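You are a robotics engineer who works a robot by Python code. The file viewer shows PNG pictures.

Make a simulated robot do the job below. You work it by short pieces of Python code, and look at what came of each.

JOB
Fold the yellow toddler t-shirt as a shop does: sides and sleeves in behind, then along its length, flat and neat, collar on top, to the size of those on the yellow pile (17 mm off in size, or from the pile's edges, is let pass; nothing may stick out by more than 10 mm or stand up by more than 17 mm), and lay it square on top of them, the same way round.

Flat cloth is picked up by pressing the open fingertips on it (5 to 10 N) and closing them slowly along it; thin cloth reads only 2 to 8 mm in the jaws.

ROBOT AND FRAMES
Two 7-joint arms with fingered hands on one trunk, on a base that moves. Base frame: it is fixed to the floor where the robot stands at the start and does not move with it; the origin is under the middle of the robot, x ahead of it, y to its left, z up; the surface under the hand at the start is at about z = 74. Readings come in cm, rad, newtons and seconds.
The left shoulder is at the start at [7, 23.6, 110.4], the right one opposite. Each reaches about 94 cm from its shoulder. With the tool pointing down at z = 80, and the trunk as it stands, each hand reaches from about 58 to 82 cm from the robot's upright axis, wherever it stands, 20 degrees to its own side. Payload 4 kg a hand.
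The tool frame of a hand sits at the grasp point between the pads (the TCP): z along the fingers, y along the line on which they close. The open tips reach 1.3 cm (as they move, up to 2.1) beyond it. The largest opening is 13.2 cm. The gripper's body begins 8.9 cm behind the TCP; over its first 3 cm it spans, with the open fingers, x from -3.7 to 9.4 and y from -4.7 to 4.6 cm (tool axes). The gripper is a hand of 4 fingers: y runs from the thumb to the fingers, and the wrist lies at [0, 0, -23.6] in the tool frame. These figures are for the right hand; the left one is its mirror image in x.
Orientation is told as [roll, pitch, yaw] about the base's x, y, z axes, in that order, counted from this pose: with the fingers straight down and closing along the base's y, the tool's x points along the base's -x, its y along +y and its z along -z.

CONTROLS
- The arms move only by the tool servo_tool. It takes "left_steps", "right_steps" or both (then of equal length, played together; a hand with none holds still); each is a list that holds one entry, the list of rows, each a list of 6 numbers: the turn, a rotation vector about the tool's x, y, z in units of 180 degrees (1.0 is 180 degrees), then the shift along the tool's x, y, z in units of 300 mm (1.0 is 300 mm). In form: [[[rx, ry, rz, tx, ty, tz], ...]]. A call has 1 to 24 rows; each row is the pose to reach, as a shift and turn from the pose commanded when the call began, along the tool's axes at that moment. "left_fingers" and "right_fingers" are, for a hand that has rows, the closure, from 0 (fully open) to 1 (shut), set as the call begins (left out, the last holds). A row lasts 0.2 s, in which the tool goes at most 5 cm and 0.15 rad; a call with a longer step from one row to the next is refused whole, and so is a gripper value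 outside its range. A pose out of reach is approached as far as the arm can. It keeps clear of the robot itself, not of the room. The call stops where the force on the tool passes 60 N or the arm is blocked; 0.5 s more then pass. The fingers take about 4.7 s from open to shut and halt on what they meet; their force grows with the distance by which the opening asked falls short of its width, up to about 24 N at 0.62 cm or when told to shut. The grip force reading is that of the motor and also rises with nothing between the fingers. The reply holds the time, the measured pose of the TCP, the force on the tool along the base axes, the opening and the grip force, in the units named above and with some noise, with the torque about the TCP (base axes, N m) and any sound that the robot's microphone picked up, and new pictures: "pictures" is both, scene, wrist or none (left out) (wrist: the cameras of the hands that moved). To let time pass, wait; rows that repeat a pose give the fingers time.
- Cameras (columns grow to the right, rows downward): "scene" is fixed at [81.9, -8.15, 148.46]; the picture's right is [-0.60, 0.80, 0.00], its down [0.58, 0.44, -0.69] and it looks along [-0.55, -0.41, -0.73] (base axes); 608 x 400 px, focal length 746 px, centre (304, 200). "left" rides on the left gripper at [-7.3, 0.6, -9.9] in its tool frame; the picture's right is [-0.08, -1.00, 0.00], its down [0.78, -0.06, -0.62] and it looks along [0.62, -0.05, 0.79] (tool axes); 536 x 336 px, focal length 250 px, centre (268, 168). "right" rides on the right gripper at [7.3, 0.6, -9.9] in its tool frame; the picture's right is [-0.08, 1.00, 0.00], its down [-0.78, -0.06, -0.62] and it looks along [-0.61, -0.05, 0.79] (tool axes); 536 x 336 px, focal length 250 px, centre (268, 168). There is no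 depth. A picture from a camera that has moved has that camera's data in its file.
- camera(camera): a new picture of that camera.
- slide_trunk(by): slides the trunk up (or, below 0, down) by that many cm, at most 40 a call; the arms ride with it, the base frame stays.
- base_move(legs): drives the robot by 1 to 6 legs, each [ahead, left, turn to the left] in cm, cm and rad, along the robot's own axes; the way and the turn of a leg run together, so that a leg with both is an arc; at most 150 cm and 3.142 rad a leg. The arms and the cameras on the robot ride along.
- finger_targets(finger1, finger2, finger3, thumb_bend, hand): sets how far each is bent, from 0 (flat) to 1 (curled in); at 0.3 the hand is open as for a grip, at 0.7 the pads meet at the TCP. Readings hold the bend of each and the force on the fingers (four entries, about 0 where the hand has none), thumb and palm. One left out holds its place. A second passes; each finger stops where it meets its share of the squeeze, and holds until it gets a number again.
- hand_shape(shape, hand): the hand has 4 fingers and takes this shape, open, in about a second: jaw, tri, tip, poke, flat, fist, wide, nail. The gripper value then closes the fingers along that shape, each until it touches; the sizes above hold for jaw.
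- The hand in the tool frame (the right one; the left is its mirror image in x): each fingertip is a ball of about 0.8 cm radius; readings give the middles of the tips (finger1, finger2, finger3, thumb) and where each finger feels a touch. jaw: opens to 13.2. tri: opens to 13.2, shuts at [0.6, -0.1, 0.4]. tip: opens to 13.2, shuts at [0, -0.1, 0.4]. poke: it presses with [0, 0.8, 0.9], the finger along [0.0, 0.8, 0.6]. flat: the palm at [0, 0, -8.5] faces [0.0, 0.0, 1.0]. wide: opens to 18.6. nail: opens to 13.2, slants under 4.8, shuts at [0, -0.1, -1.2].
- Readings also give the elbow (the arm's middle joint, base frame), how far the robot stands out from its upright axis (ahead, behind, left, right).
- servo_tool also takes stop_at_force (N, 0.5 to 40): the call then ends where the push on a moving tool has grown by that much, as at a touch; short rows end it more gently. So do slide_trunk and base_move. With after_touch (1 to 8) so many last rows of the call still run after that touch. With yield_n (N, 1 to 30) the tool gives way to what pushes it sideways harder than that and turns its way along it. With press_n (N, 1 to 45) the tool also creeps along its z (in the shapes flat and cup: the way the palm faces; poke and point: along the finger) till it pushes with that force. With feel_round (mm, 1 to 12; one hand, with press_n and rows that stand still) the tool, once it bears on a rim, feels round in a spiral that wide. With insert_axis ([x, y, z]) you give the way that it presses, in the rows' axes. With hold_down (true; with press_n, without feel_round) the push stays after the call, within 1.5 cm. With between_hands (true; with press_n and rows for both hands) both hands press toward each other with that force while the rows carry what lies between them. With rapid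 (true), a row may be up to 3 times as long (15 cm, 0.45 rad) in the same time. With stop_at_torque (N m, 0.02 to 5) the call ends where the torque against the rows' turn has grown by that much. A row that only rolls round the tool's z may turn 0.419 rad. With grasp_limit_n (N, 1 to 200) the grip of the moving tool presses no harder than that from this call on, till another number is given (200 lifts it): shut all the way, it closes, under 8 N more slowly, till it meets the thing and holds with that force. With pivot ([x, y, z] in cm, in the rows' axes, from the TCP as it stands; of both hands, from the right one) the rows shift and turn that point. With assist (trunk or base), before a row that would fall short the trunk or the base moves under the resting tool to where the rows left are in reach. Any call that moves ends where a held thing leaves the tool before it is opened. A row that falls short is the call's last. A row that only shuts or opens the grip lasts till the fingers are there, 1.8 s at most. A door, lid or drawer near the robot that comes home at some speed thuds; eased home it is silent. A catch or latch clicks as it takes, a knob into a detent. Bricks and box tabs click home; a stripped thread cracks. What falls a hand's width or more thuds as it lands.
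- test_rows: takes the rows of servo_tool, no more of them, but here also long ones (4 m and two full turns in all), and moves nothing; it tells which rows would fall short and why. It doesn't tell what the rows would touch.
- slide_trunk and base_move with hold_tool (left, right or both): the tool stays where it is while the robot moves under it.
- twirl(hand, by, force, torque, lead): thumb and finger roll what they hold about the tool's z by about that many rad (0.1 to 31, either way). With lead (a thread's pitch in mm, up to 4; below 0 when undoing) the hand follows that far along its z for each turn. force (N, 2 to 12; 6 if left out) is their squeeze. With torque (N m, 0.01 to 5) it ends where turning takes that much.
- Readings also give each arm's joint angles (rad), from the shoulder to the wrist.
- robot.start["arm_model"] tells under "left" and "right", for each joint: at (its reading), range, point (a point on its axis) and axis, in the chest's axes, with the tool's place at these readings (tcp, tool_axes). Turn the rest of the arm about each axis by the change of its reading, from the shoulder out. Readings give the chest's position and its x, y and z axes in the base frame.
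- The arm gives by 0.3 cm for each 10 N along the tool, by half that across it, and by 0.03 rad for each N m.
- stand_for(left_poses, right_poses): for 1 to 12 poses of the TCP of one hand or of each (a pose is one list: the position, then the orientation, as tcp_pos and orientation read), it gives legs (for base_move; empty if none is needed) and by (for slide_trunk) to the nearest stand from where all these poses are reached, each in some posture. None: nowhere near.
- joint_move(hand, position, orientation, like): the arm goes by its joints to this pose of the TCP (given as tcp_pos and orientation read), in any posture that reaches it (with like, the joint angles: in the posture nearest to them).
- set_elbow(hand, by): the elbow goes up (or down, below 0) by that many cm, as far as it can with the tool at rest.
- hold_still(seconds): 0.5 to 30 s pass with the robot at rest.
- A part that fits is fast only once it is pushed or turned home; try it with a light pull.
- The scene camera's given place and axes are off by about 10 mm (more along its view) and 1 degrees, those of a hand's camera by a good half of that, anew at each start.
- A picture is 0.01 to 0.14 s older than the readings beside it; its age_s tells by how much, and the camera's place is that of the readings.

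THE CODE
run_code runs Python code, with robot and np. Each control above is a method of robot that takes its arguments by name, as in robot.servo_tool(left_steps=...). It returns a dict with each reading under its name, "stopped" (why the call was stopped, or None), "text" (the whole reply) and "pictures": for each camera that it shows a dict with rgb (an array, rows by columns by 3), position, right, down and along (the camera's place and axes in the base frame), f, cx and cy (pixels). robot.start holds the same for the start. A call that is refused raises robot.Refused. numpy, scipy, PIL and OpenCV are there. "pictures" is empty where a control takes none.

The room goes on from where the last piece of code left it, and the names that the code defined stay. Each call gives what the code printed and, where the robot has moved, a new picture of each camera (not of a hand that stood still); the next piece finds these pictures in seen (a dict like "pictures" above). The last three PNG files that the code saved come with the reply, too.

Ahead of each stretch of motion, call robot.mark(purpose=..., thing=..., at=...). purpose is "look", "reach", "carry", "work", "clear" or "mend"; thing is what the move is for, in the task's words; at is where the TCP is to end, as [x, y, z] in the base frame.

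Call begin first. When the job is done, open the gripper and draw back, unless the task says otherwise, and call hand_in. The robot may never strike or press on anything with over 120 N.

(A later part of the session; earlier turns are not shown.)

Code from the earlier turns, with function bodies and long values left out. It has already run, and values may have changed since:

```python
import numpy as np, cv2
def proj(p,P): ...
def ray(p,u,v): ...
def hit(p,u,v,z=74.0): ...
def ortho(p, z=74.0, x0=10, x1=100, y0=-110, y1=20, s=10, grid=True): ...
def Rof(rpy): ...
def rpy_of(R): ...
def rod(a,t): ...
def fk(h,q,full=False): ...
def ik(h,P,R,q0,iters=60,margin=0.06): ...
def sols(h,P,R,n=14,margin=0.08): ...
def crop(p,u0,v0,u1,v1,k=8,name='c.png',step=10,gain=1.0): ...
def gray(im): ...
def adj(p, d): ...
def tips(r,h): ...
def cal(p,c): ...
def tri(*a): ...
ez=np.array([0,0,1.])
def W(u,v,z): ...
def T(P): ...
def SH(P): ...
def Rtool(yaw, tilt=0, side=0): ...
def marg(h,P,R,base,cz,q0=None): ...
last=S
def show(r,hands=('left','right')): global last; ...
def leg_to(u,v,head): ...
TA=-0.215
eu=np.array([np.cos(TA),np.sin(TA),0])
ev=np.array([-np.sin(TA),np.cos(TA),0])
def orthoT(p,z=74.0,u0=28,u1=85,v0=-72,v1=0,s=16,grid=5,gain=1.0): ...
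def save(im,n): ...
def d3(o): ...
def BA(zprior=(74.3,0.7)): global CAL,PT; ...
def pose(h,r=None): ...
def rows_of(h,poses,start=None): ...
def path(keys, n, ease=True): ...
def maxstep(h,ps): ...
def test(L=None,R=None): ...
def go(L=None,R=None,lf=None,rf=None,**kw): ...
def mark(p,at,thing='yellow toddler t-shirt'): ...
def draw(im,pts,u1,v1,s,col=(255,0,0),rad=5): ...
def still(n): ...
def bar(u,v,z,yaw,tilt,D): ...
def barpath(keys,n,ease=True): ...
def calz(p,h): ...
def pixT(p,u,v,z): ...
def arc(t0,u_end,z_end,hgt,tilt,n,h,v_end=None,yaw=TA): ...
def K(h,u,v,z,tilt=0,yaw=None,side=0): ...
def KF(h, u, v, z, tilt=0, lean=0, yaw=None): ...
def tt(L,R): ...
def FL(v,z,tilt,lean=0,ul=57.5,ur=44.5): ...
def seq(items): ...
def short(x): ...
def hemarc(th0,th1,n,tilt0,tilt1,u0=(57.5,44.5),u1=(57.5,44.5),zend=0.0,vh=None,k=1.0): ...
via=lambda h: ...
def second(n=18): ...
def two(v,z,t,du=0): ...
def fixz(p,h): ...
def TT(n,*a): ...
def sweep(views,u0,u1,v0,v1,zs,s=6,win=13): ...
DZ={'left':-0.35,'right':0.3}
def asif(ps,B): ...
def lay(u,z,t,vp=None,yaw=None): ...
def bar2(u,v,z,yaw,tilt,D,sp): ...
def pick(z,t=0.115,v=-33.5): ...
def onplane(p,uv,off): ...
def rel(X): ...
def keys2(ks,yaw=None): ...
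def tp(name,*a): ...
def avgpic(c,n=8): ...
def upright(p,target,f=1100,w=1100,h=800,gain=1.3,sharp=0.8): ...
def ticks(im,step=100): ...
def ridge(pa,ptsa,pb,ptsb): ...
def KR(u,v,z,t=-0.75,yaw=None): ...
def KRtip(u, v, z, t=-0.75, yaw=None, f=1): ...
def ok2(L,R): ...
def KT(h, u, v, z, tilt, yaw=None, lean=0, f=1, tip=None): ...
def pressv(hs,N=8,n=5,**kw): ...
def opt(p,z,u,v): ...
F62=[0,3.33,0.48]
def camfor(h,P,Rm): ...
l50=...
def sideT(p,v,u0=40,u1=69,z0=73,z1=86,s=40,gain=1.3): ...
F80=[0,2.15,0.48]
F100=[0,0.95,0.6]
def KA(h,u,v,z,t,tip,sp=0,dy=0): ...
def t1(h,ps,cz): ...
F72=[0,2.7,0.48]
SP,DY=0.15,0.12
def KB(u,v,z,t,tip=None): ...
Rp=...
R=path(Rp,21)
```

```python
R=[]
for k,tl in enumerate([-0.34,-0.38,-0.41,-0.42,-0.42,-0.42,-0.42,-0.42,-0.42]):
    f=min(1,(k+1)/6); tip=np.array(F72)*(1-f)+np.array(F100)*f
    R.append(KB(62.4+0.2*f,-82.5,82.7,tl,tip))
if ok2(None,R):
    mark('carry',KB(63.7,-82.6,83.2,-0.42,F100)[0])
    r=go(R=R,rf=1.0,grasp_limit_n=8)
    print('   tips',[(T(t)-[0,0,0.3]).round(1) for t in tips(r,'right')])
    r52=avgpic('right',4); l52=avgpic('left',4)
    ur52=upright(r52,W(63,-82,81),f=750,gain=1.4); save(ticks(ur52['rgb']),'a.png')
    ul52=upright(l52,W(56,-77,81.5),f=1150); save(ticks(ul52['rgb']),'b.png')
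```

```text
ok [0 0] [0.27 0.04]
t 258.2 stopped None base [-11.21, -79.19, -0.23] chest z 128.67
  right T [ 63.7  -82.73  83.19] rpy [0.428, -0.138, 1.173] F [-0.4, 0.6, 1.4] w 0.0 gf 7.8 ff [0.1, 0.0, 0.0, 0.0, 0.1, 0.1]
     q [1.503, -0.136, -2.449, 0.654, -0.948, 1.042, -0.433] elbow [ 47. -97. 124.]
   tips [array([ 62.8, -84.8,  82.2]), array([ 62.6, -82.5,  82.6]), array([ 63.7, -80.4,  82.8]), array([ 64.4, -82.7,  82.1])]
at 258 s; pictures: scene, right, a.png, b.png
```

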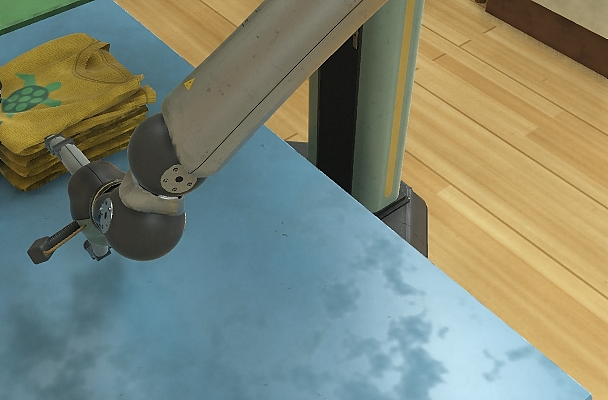

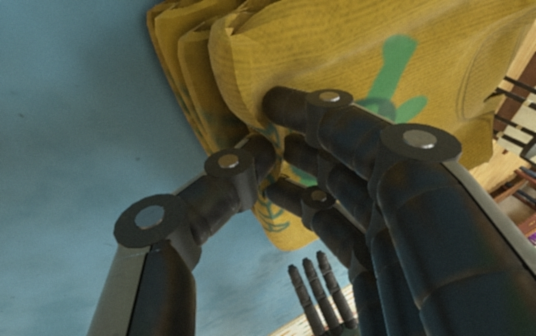

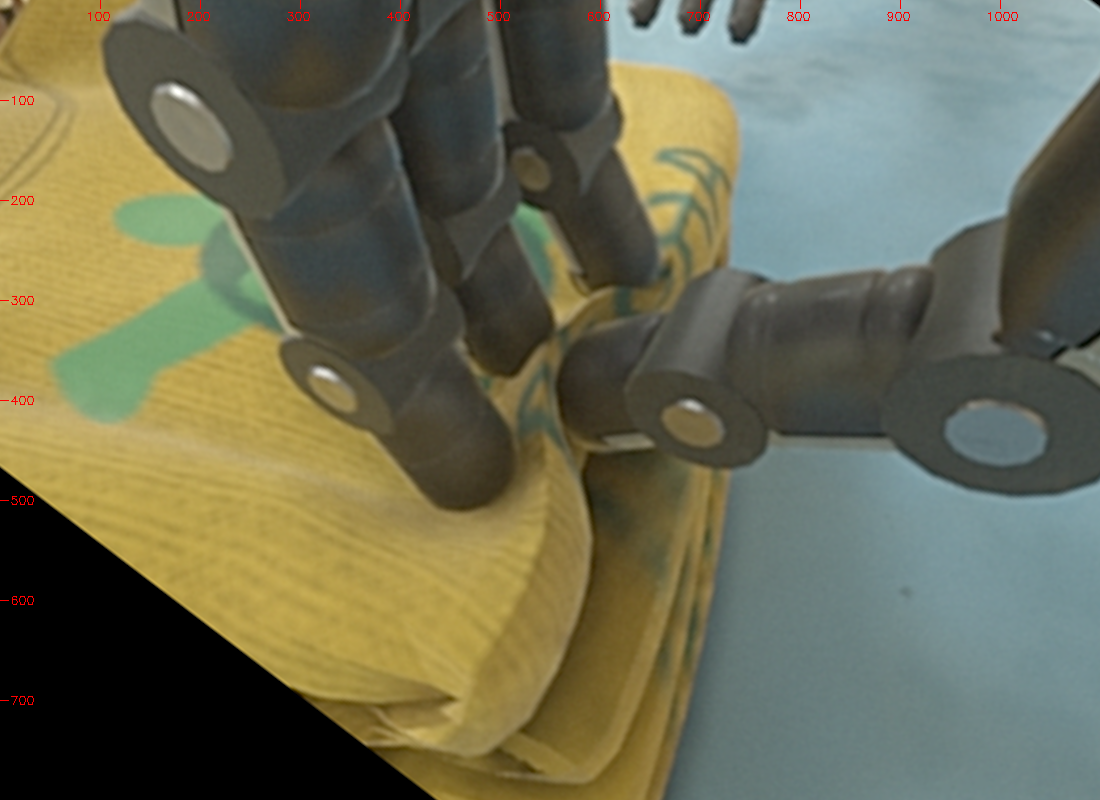

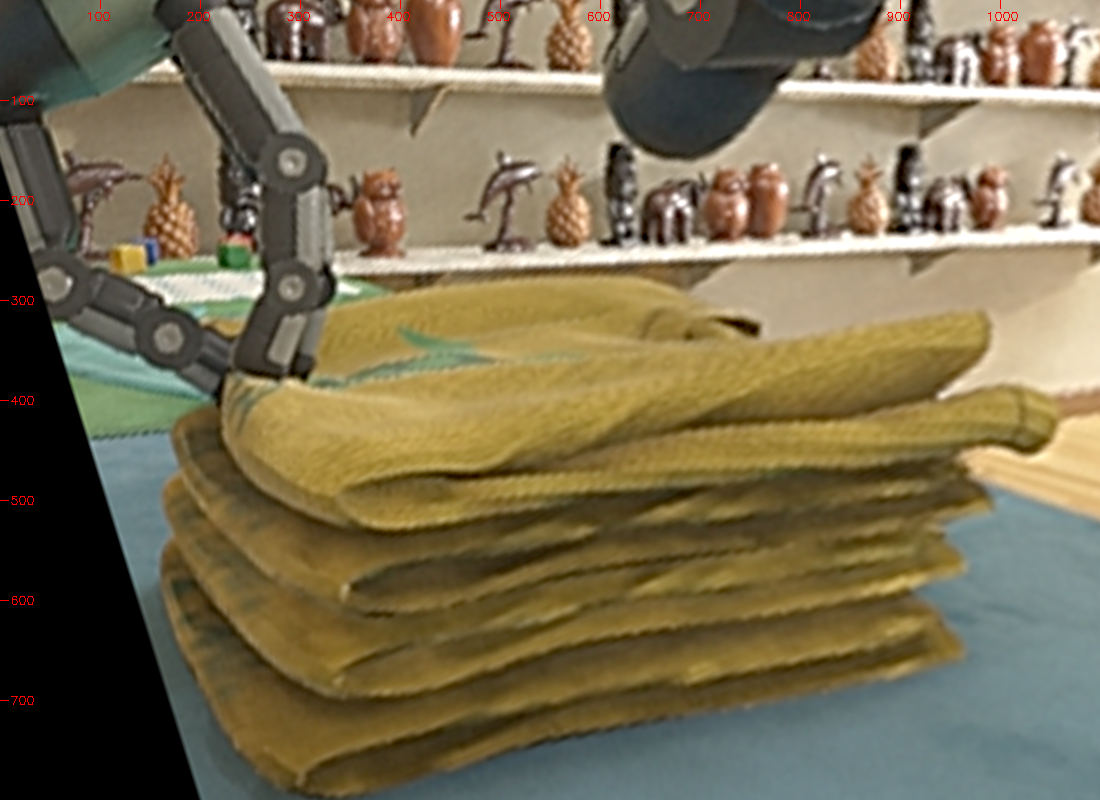

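```python
Pa,Ra=pose('right')
R=path([(Pa,Ra),(Pa+0.45*ez+0.25*eu,Ra),(Pa+0.6*ez+1.05*eu-0.05*ev,Ra)],6)
if ok2(None,R):
    r=go(R=R,pictures='both')
    print('   tips',[(T(t)-[0,0,0.3]).round(1) for t in tips(r,'right')])
    r53=avgpic('right',4); l53=avgpic('left',6)
    ur53=upright(r53,W(63,-82,81),f=750,gain=1.4); save(ticks(ur53['rgb']),'b.png')
    save(np.vstack([sideT(l,-70.7,z0=76,s=36) for l in (l50,l52,l53)]),'a.png')
```

```text
ok [0 0] [0.25 0.  ]
t 259.9 stopped None base [-11.21, -79.19, -0.23] chest z 128.67
  right T [ 64.75 -82.71  83.73] rpy [0.426, -0.139, 1.173] F [-0.3, 0.1, 0.1] w 0.0 gf 8.3 ff [0.1, 0.0, 0.1, 0.0, 0.1, 0.0]
     q [1.496, -0.171, -2.519, 0.585, -0.909, 1.122, -0.415] elbow [ 47. -96. 124.]
   tips [array([ 64.1, -84.8,  82.7]), array([ 63.7, -82.5,  83.2]), array([ 65. , -80.4,  83.4]), array([ 65.3, -82.7,  82.6])]
at 260 s; pictures: scene, right, b.png, a.png
```

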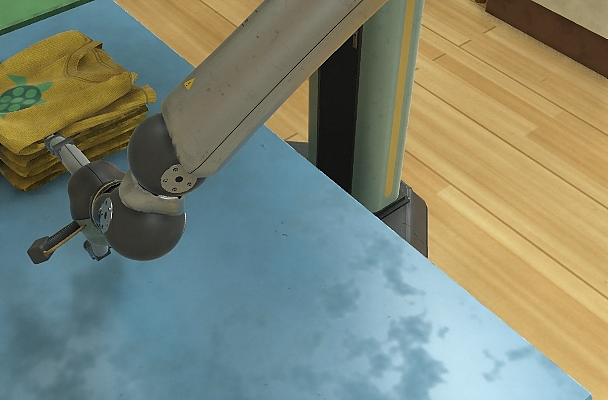

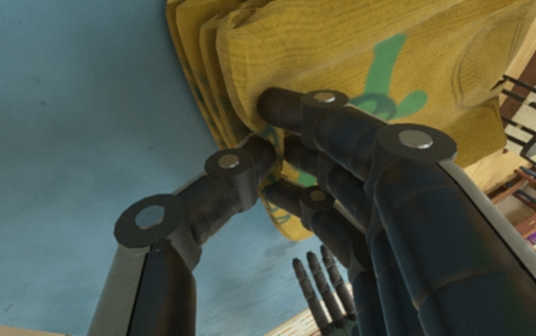

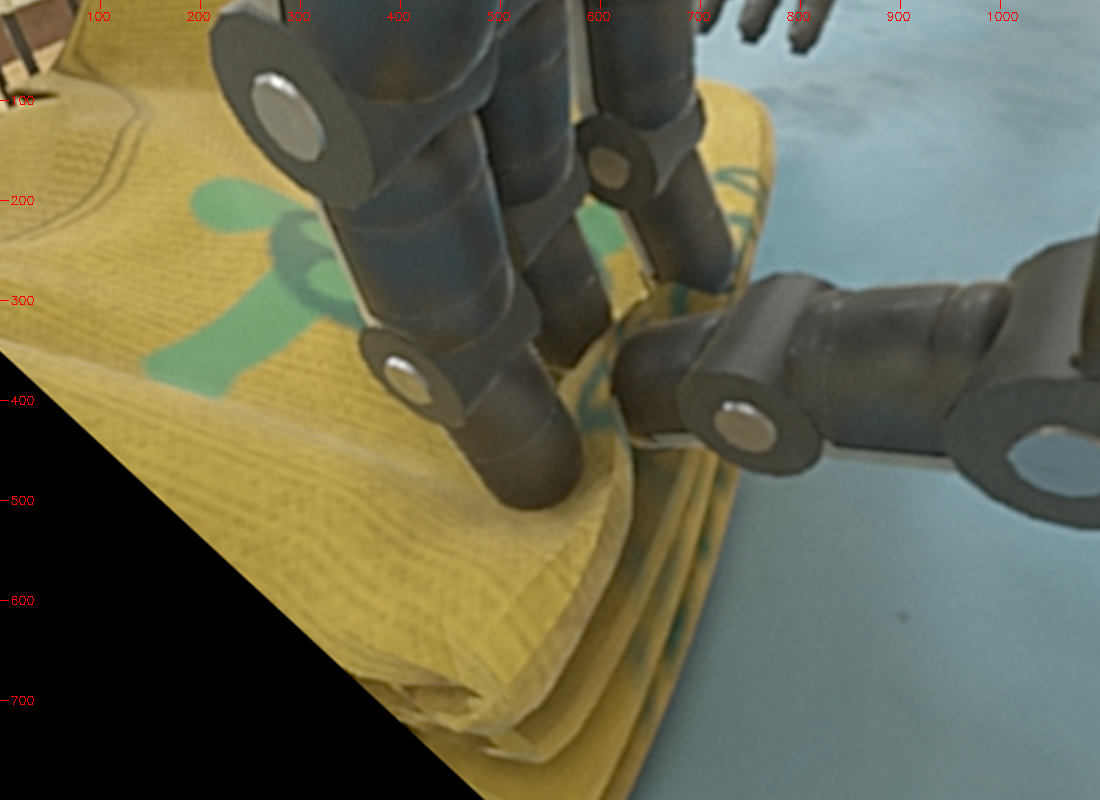

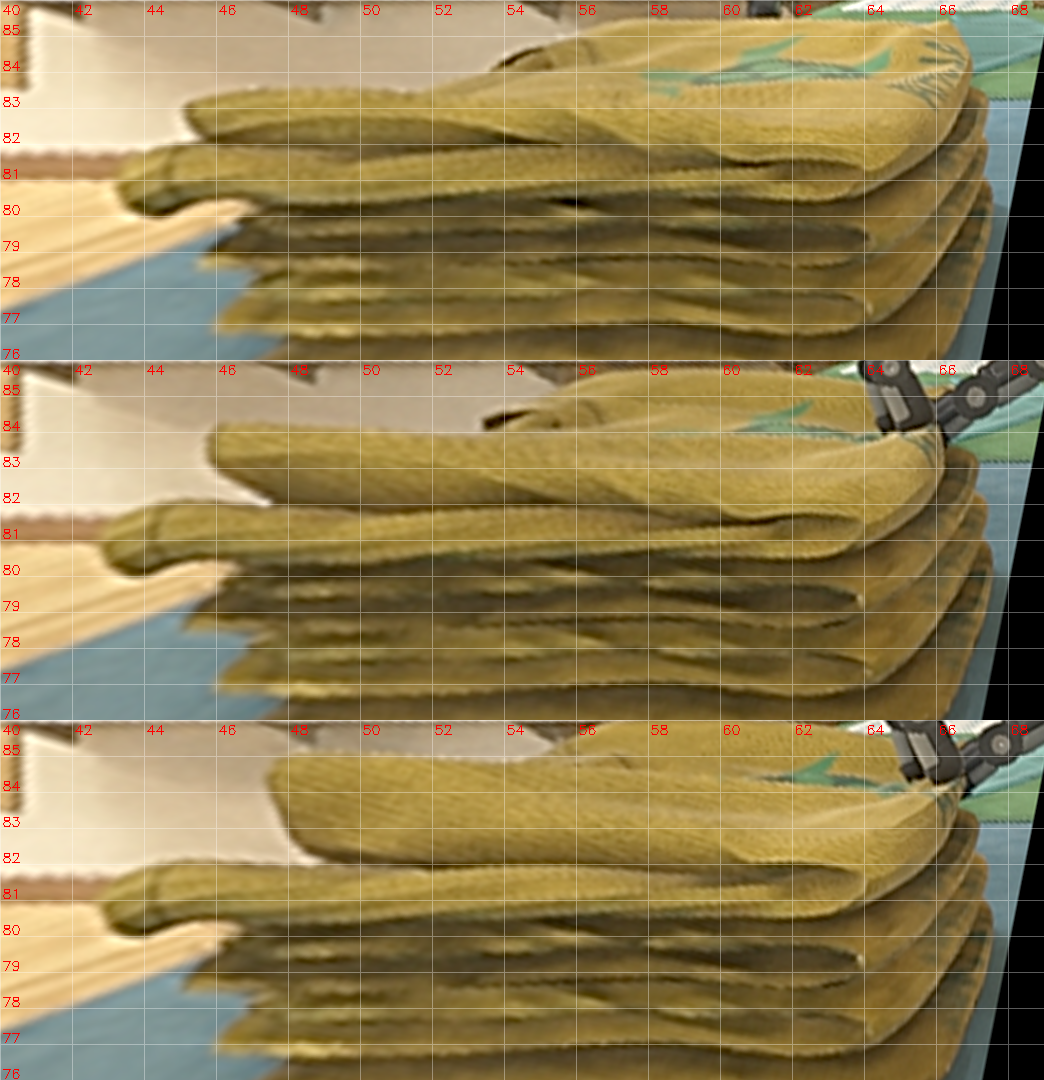

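```python
s53=avgpic('scene',6)
crop(s53,0,10,200,200,6,'c.png',gain=1.2)
ul53=upright(l53,W(56,-77,81.5),f=1150); save(ticks(ul53['rgb']),'b.png')
ur53=upright(r53,W(52,-82,82),f=650,gain=1.4); save(ticks(ur53['rgb']),'a.png')
```

```text
at 263 s; pictures: c.png, b.png, a.png
```

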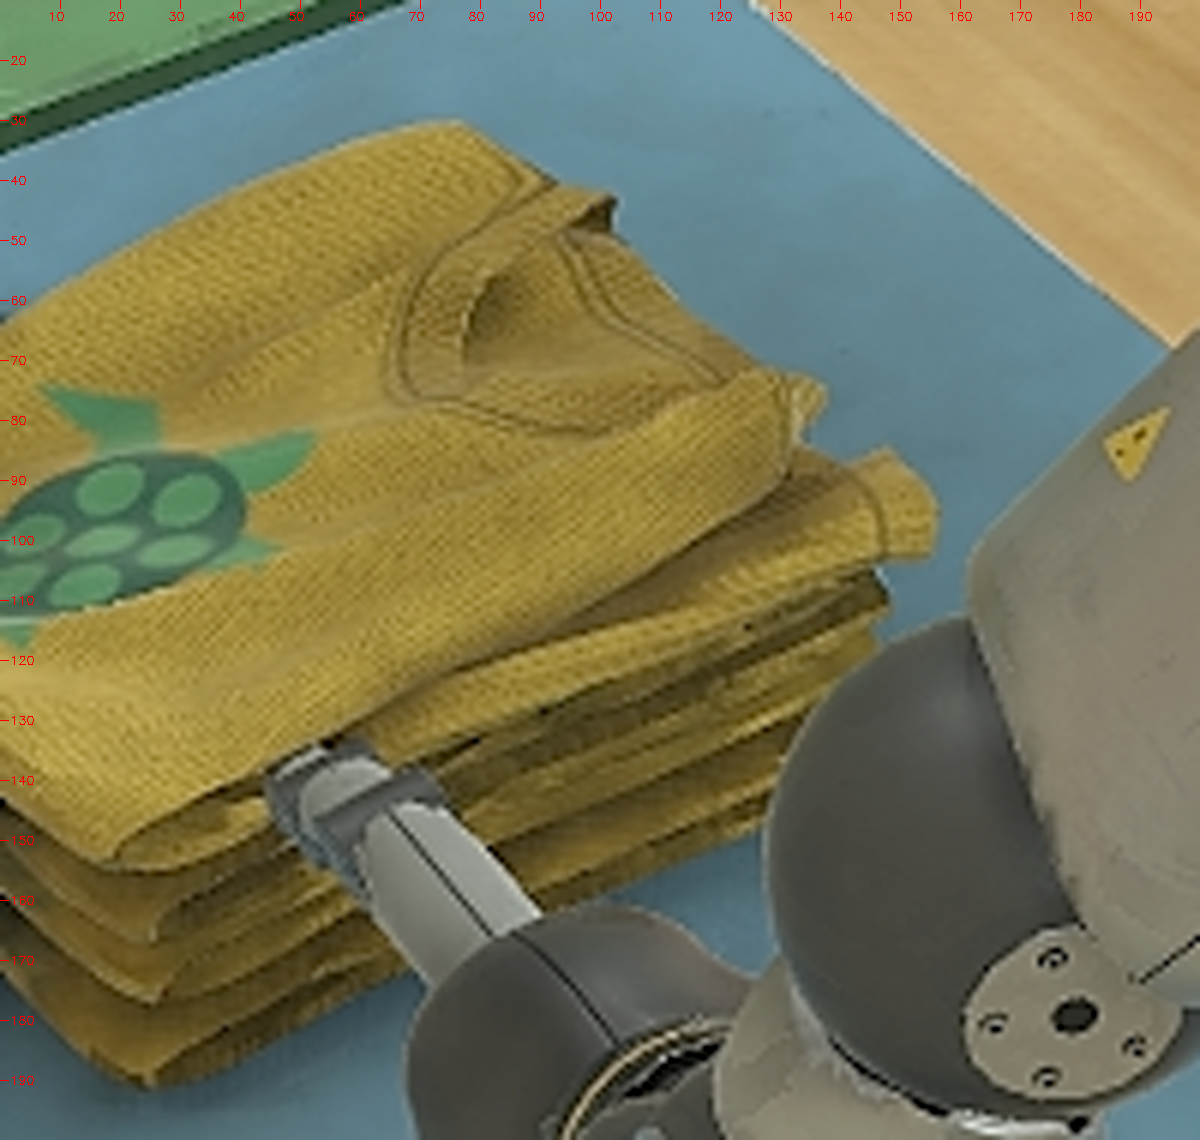

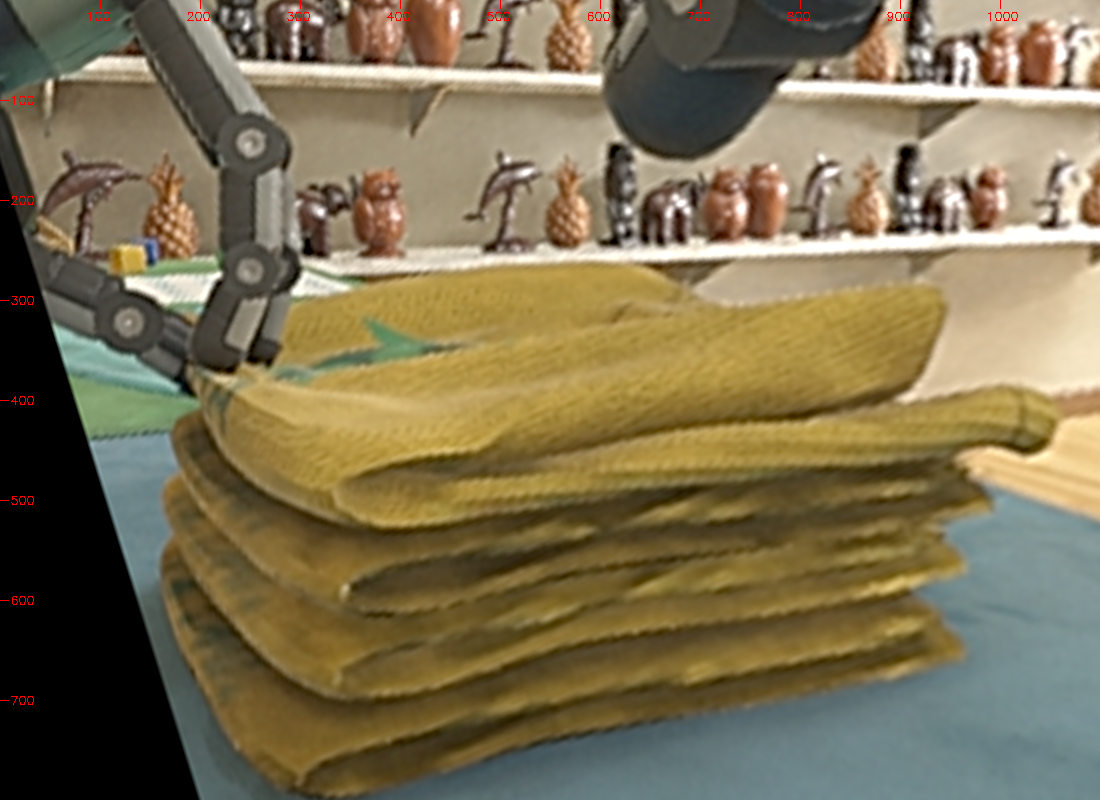

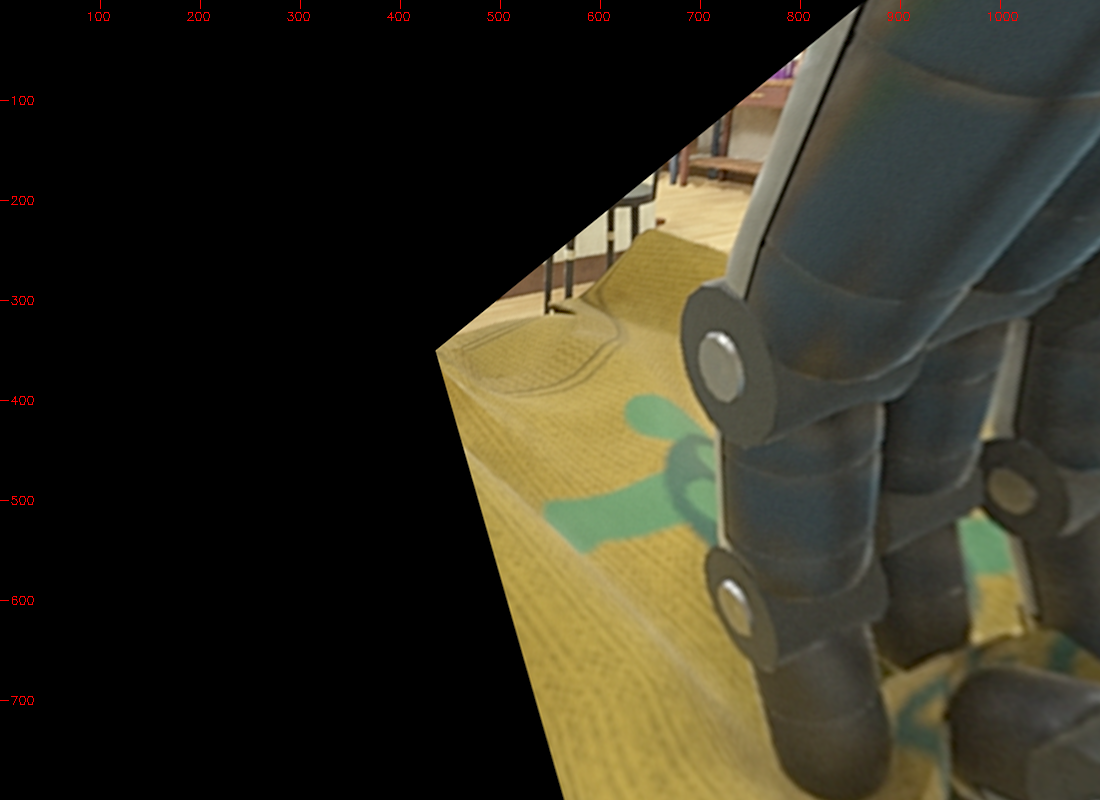

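```python
Pa,Ra=pose('right')
R=path([(Pa,Ra),(Pa-0.15*ez-1.0*eu+0.05*ev,Ra),(Pa-0.35*ez-1.85*eu+0.08*ev,Ra)],7)
if ok2(None,R):
    mark('mend',R[-1][0])
    r=go(R=R,pictures='both')
    print('   tips',[(T(t)-[0,0,0.3]).round(1) for t in tips(r,'right')])
    r54=avgpic('right',4); l54=avgpic('left',6); s54=avgpic('scene',4)
    ur54=upright(r54,W(63,-82,81),f=750,gain=1.4); save(ticks(ur54['rgb']),'b.png')
    save(np.vstack([sideT(l,-70.7,z0=76,s=36) for l in (l50,l54)]),'a.png')
    crop(s54,0,10,200,200,6,'c.png',gain=1.2)
```

```text
ok [0 0] [0.32 0.  ]
t 267.4 stopped None base [-11.21, -79.19, -0.23] chest z 128.67
  right T [ 62.94 -82.74  83.5 ] rpy [0.426, -0.139, 1.175] F [1.3, 0.2, 0.6] w 0.0 gf 8.3 ff [0.0, 0.0, 0.0, 0.1, 0.0, 0.1]
     q [1.524, -0.098, -2.384, 0.735, -0.976, 0.97, -0.435] elbow [ 47. -98. 125.]
   tips [array([ 62.5, -84.9,  82.4]), array([ 61.9, -82.5,  83. ]), array([ 63.3, -80.5,  83.1]), array([ 63.5, -82.7,  82.4])]
at 267 s; pictures: scene, right, b.png, a.png, c.png
```

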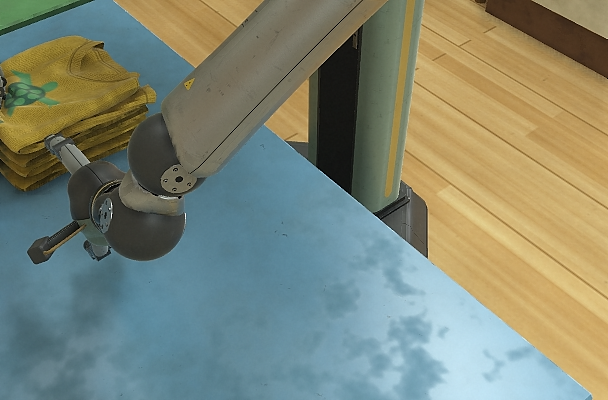

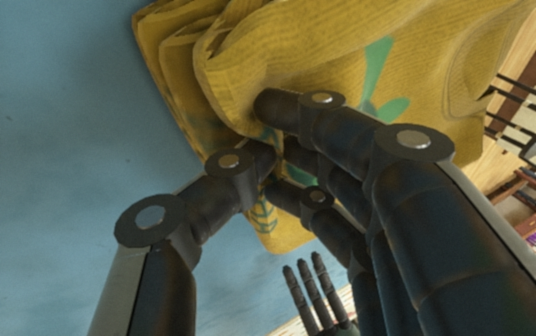

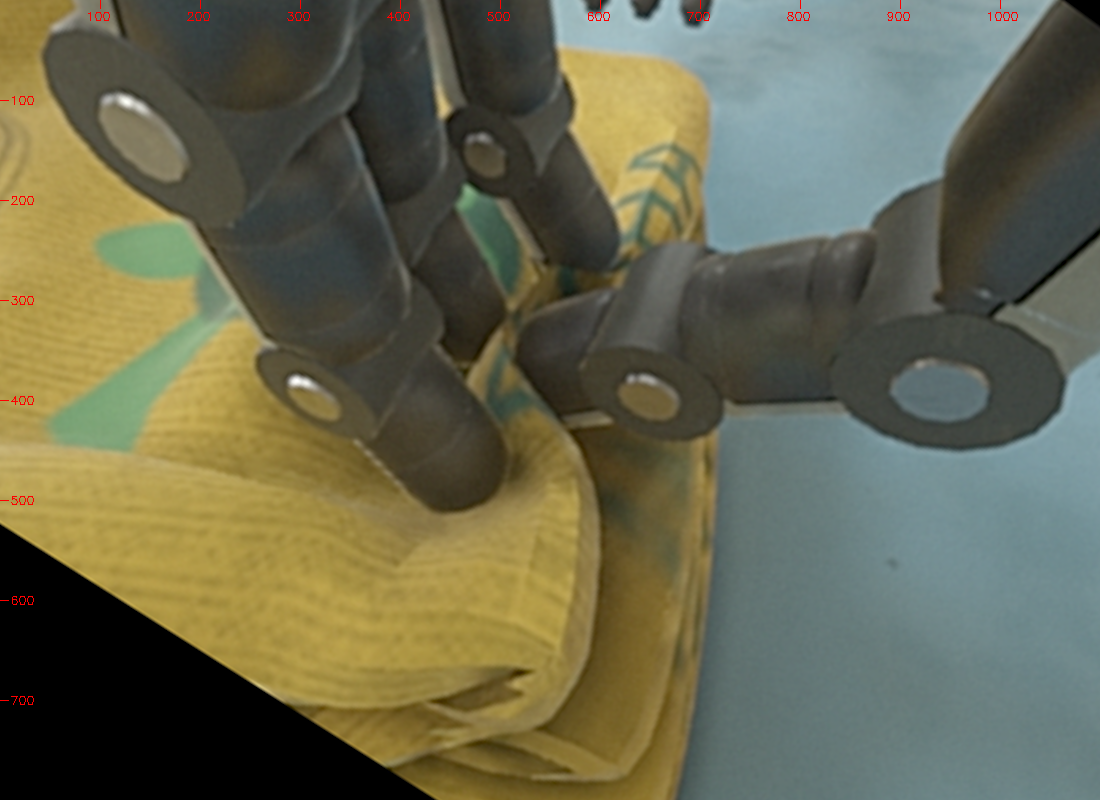

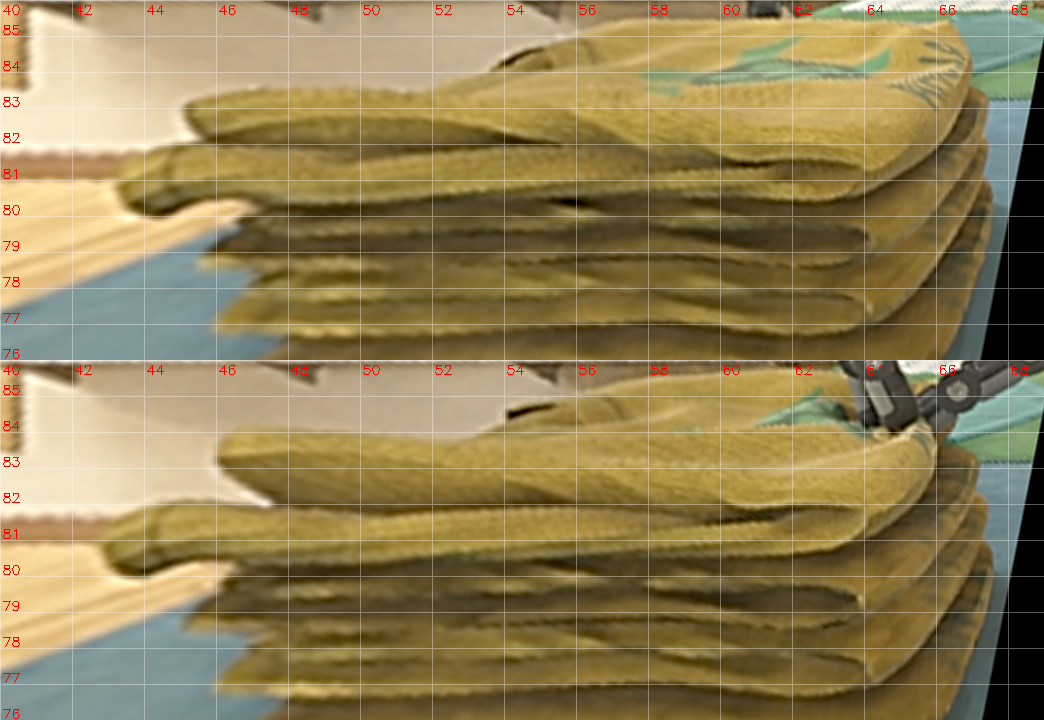

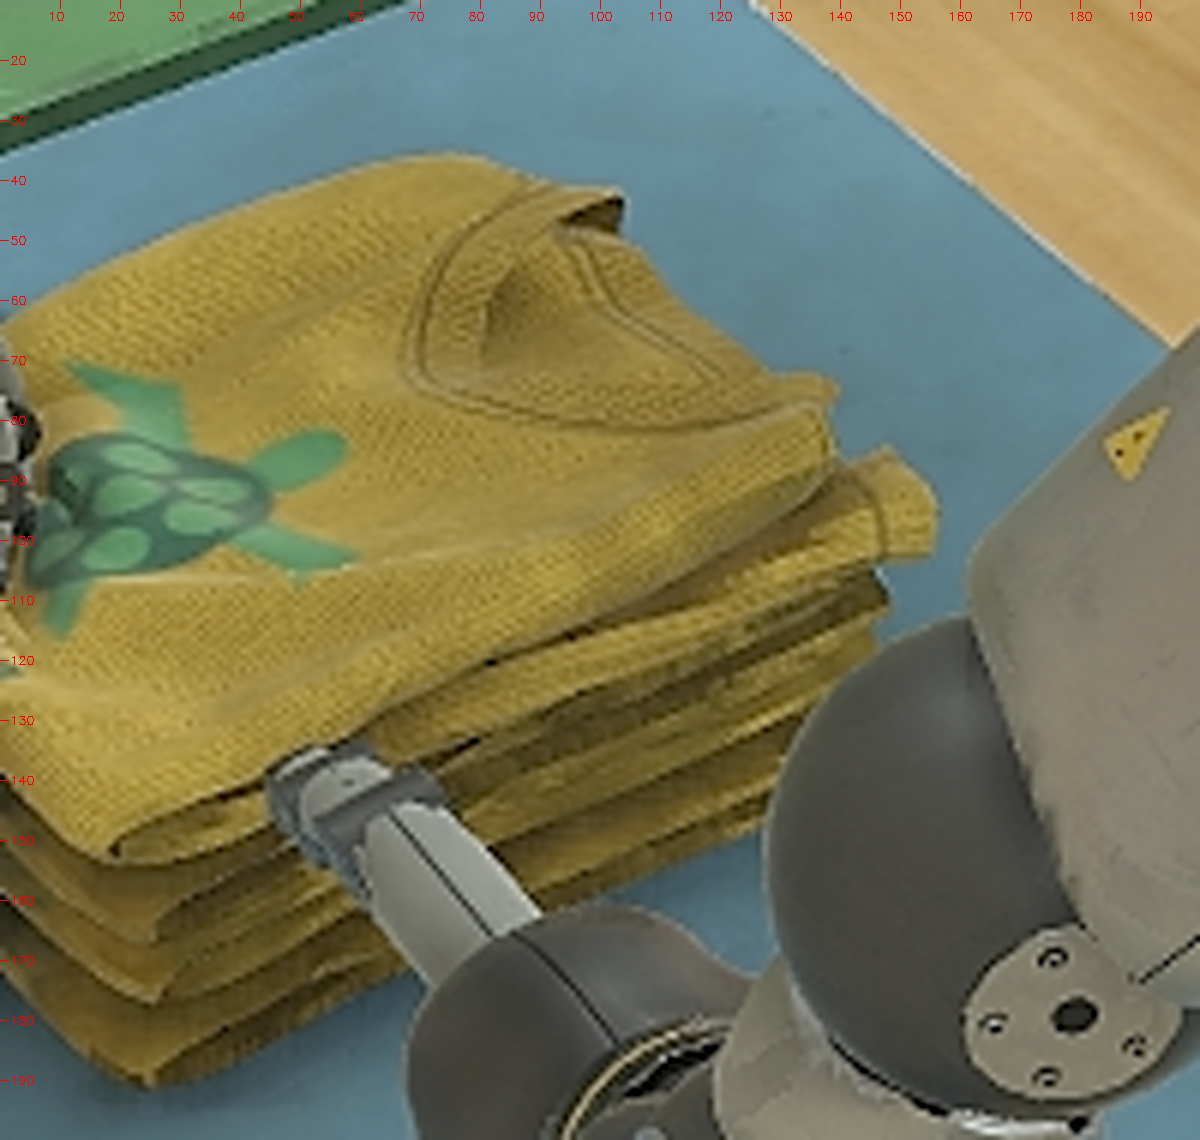

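```python
Pa,Ra=pose('right')
k1=(Pa+0.3*ez+0.7*eu,Ra); k2=K('right',64.8,-82.9,84.6,-0.3,TA-DY,SP); k3=K('right',64.8,-83.5,87.5,-0.2,TA-0.2,SP)
R=[pose('right')]*2+path([pose('right'),k1,k2,k3],9)
if ok2(None,R):
    mark('mend',KT('right',50,-86.7,83,-0.25,tip=F62)[0])
    r=go(R=R,rf=0.62,grasp_limit_n=200)
    R=path([pose('right'),K('right',58,-87,90.5,-0.2,TA-0.85,0.15),KT('right',50.3,-87.0,88.5,-0.25,tip=F62)],15)
    L=path([pose('left'),KF('left',58,-63,90,0.6,-0.05),KT('left',50.3,-72.5,89,0.2,tip=F62)],15)
    if ok2(L,R):
        r=go(L=L,R=R,lf=0.62,pictures='both')
        r55=avgpic('right',6); l55=avgpic('left',6); s55=avgpic('scene',4)
        crop(s55,0,10,200,200,6,'c.png',gain=1.2)
        save(np.hstack([orthoT(l55,82.5,38,68,-94,-67,21,gain=1.2),orthoT(r55,82.5,38,68,-94,-67,21,gain=1.4)]),'a.png')
```

```text
ok [0 0] [0.76 0.04]
t 270.9 stopped None base [-11.21, -79.19, -0.23] chest z 128.67
  right T [ 64.68 -83.48  87.75] rpy [0.199, -0.148, 1.131] F [0.2, 0.4, 0.3] w 5.03 gf 0.1 ff [0.1, 0.0, 0.0, 0.0, 0.0, 0.1]
     q [1.653, 0.134, -2.129, 1.152, -0.995, 0.518, -0.269] elbow [  48. -106.  130.]
ok [1.99 0.07] [1.27 0.11]
t 274.4 stopped None base [-11.21, -79.19, -0.23] chest z 128.75
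  left T [ 50.33 -75.82  89.85] rpy [-0.197, -0.002, -0.213] F [0.3, 0.0, 0.2] w 5.03 gf 0.1 ff [0.1, 0.0, 0.1, 0.1, 0.1, 0.0]
     q [1.651, 0.48, -1.941, 1.988, -1.038, -0.056, -1.655] elbow [ 46. -43. 130.]
  right T [ 50.18 -90.51  88.43] rpy [0.253, 0.005, -0.22] F [0.3, 0.0, 0.1] w 5.03 gf 0.1 ff [0.0, 0.0, 0.0, 0.1, 0.0, 0.0]
     q [1.515, 0.703, -1.831, 2.014, -1.077, -0.089, 1.257] elbow [  41. -124.  126.]
at 274 s; pictures: scene, right, left, c.png, a.png
```

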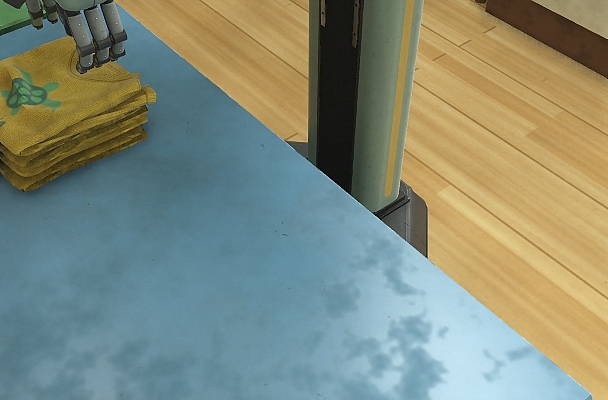

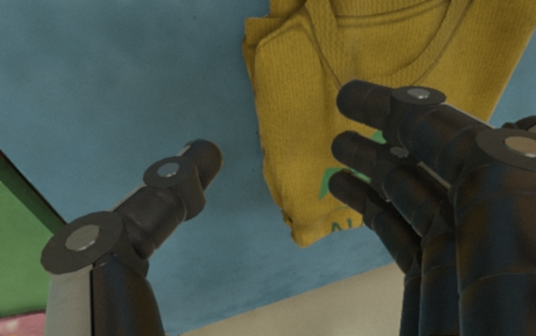

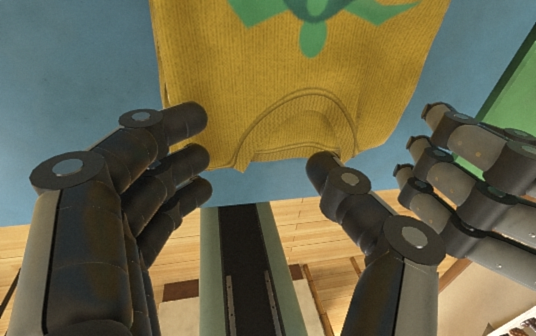

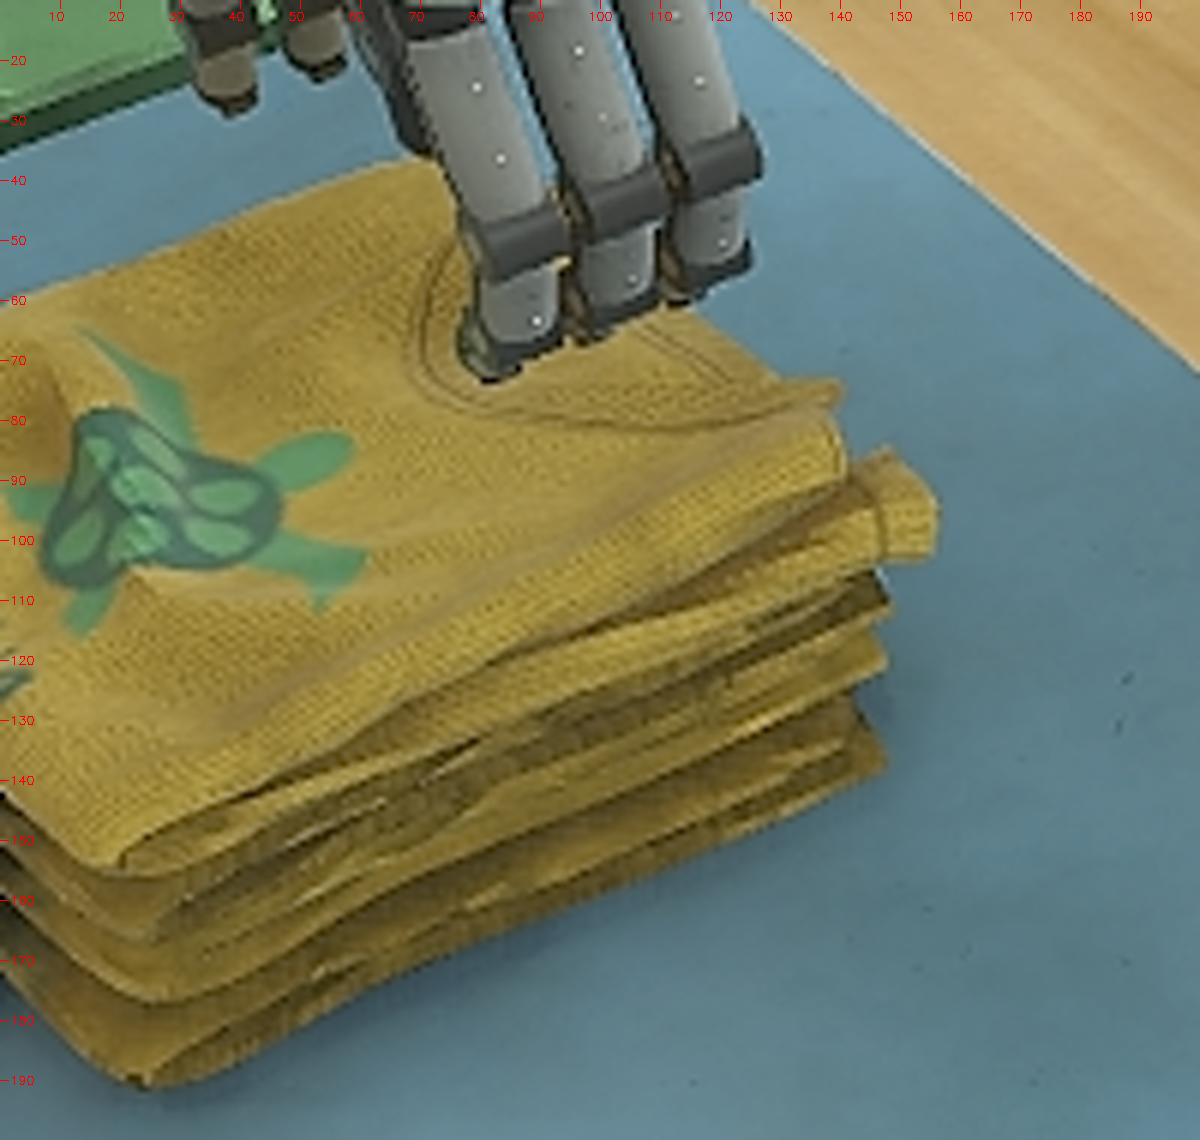

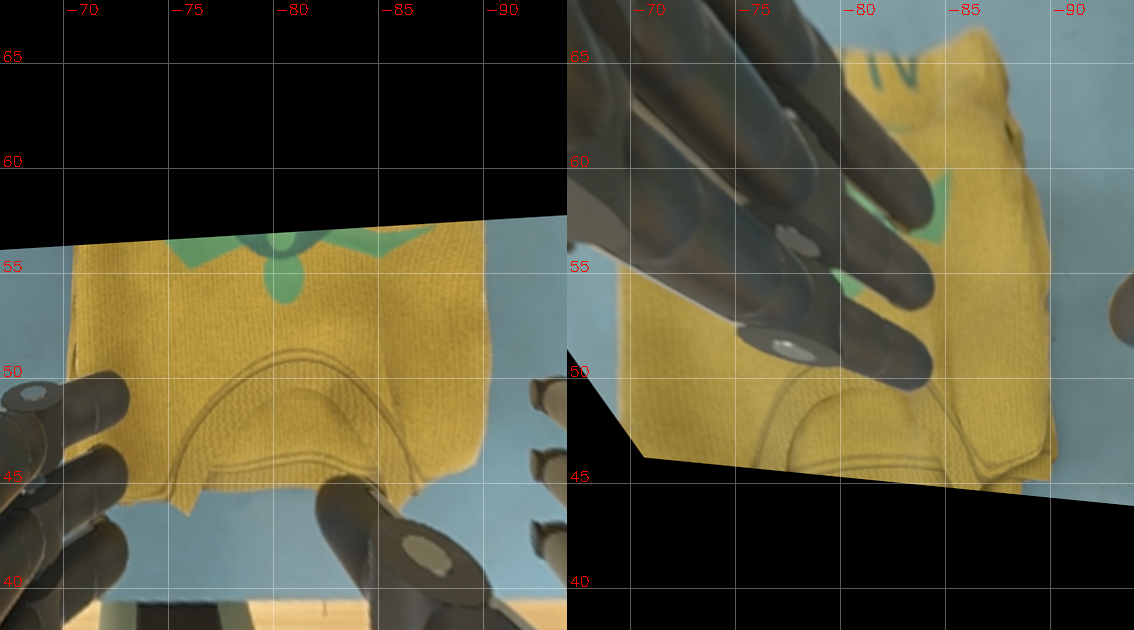

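```python
La=[pose('left'),KT('left',50.3,-74.2,85,0.2),KT('left',50.2,-74.3,82.55,0.2)]
Ra_=[pose('right'),KT('right',51.0,-87.0,85,-0.3),KT('right',50.9,-87.0,82.6,-0.3)]
L=path(La,7)+path([La[-1],KT('left',48.7,-73.6,82.55,0.2)],6)
R=path(Ra_,7)+path([Ra_[-1],KT('right',49.3,-86.5,82.6,-0.3)],6)
if ok2(L,R):
    mark('mend',L[-1][0])
    r=go(L=L,R=R,pictures='both')
    for h in ('left','right'): print('   tips',h,[(T(t)-[0,0,DZ[h]]).round(1) for t in tips(r,h)])
    r56=avgpic('right',6); l56=avgpic('left',6); s56=avgpic('scene',4)
    crop(s56,0,10,200,200,6,'c.png',gain=1.2)
    ur56=upright(r56,W(54,-85,82),f=650,gain=1.4); save(ticks(ur56['rgb']),'b.png')
    save(orthoT(l56,82.3,38,58,-94,-67,36,grid=2,gain=1.2),'a.png')
```

```text
ok [1.13 0.  ] [1.02 0.01]
t 278.2 stopped None base [-11.21, -79.19, -0.23] chest z 128.72
  left T [ 48.77 -76.69  83.37] rpy [-0.204, 0.007, -0.213] F [0.4, -0.1, 0.5] w 5.03 gf 0.0 ff [0.0, 0.0, 0.1, 0.0, 0.1, 0.0]
     q [1.52, 0.436, -1.997, 1.92, -0.956, -0.164, -1.709] elbow [ 46. -45. 126.]
  right T [ 49.39 -89.49  82.44] rpy [0.298, -0.005, -0.21] F [0.4, 0.1, 0.7] w 5.07 gf 0.1 ff [0.1, 0.1, 0.0, 0.0, 0.0, 0.0]
     q [1.393, 0.693, -1.887, 1.946, -0.93, -0.171, 1.14] elbow [  41. -124.  123.]
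   tips left [array([ 51.1, -73.5,  82.5]), array([ 48.7, -73.6,  82.6]), array([ 46.4, -73.5,  82.6]), array([ 48.8, -80.2,  84. ])]
   tips right [array([ 47.1, -86.2,  82.6]), array([ 49.4, -86.1,  82.7]), array([ 51.7, -86.2,  82.7]), array([ 49.5, -92.8,  80.9])]
at 278 s; pictures: scene, right, left, c.png, b.png, a.png
```

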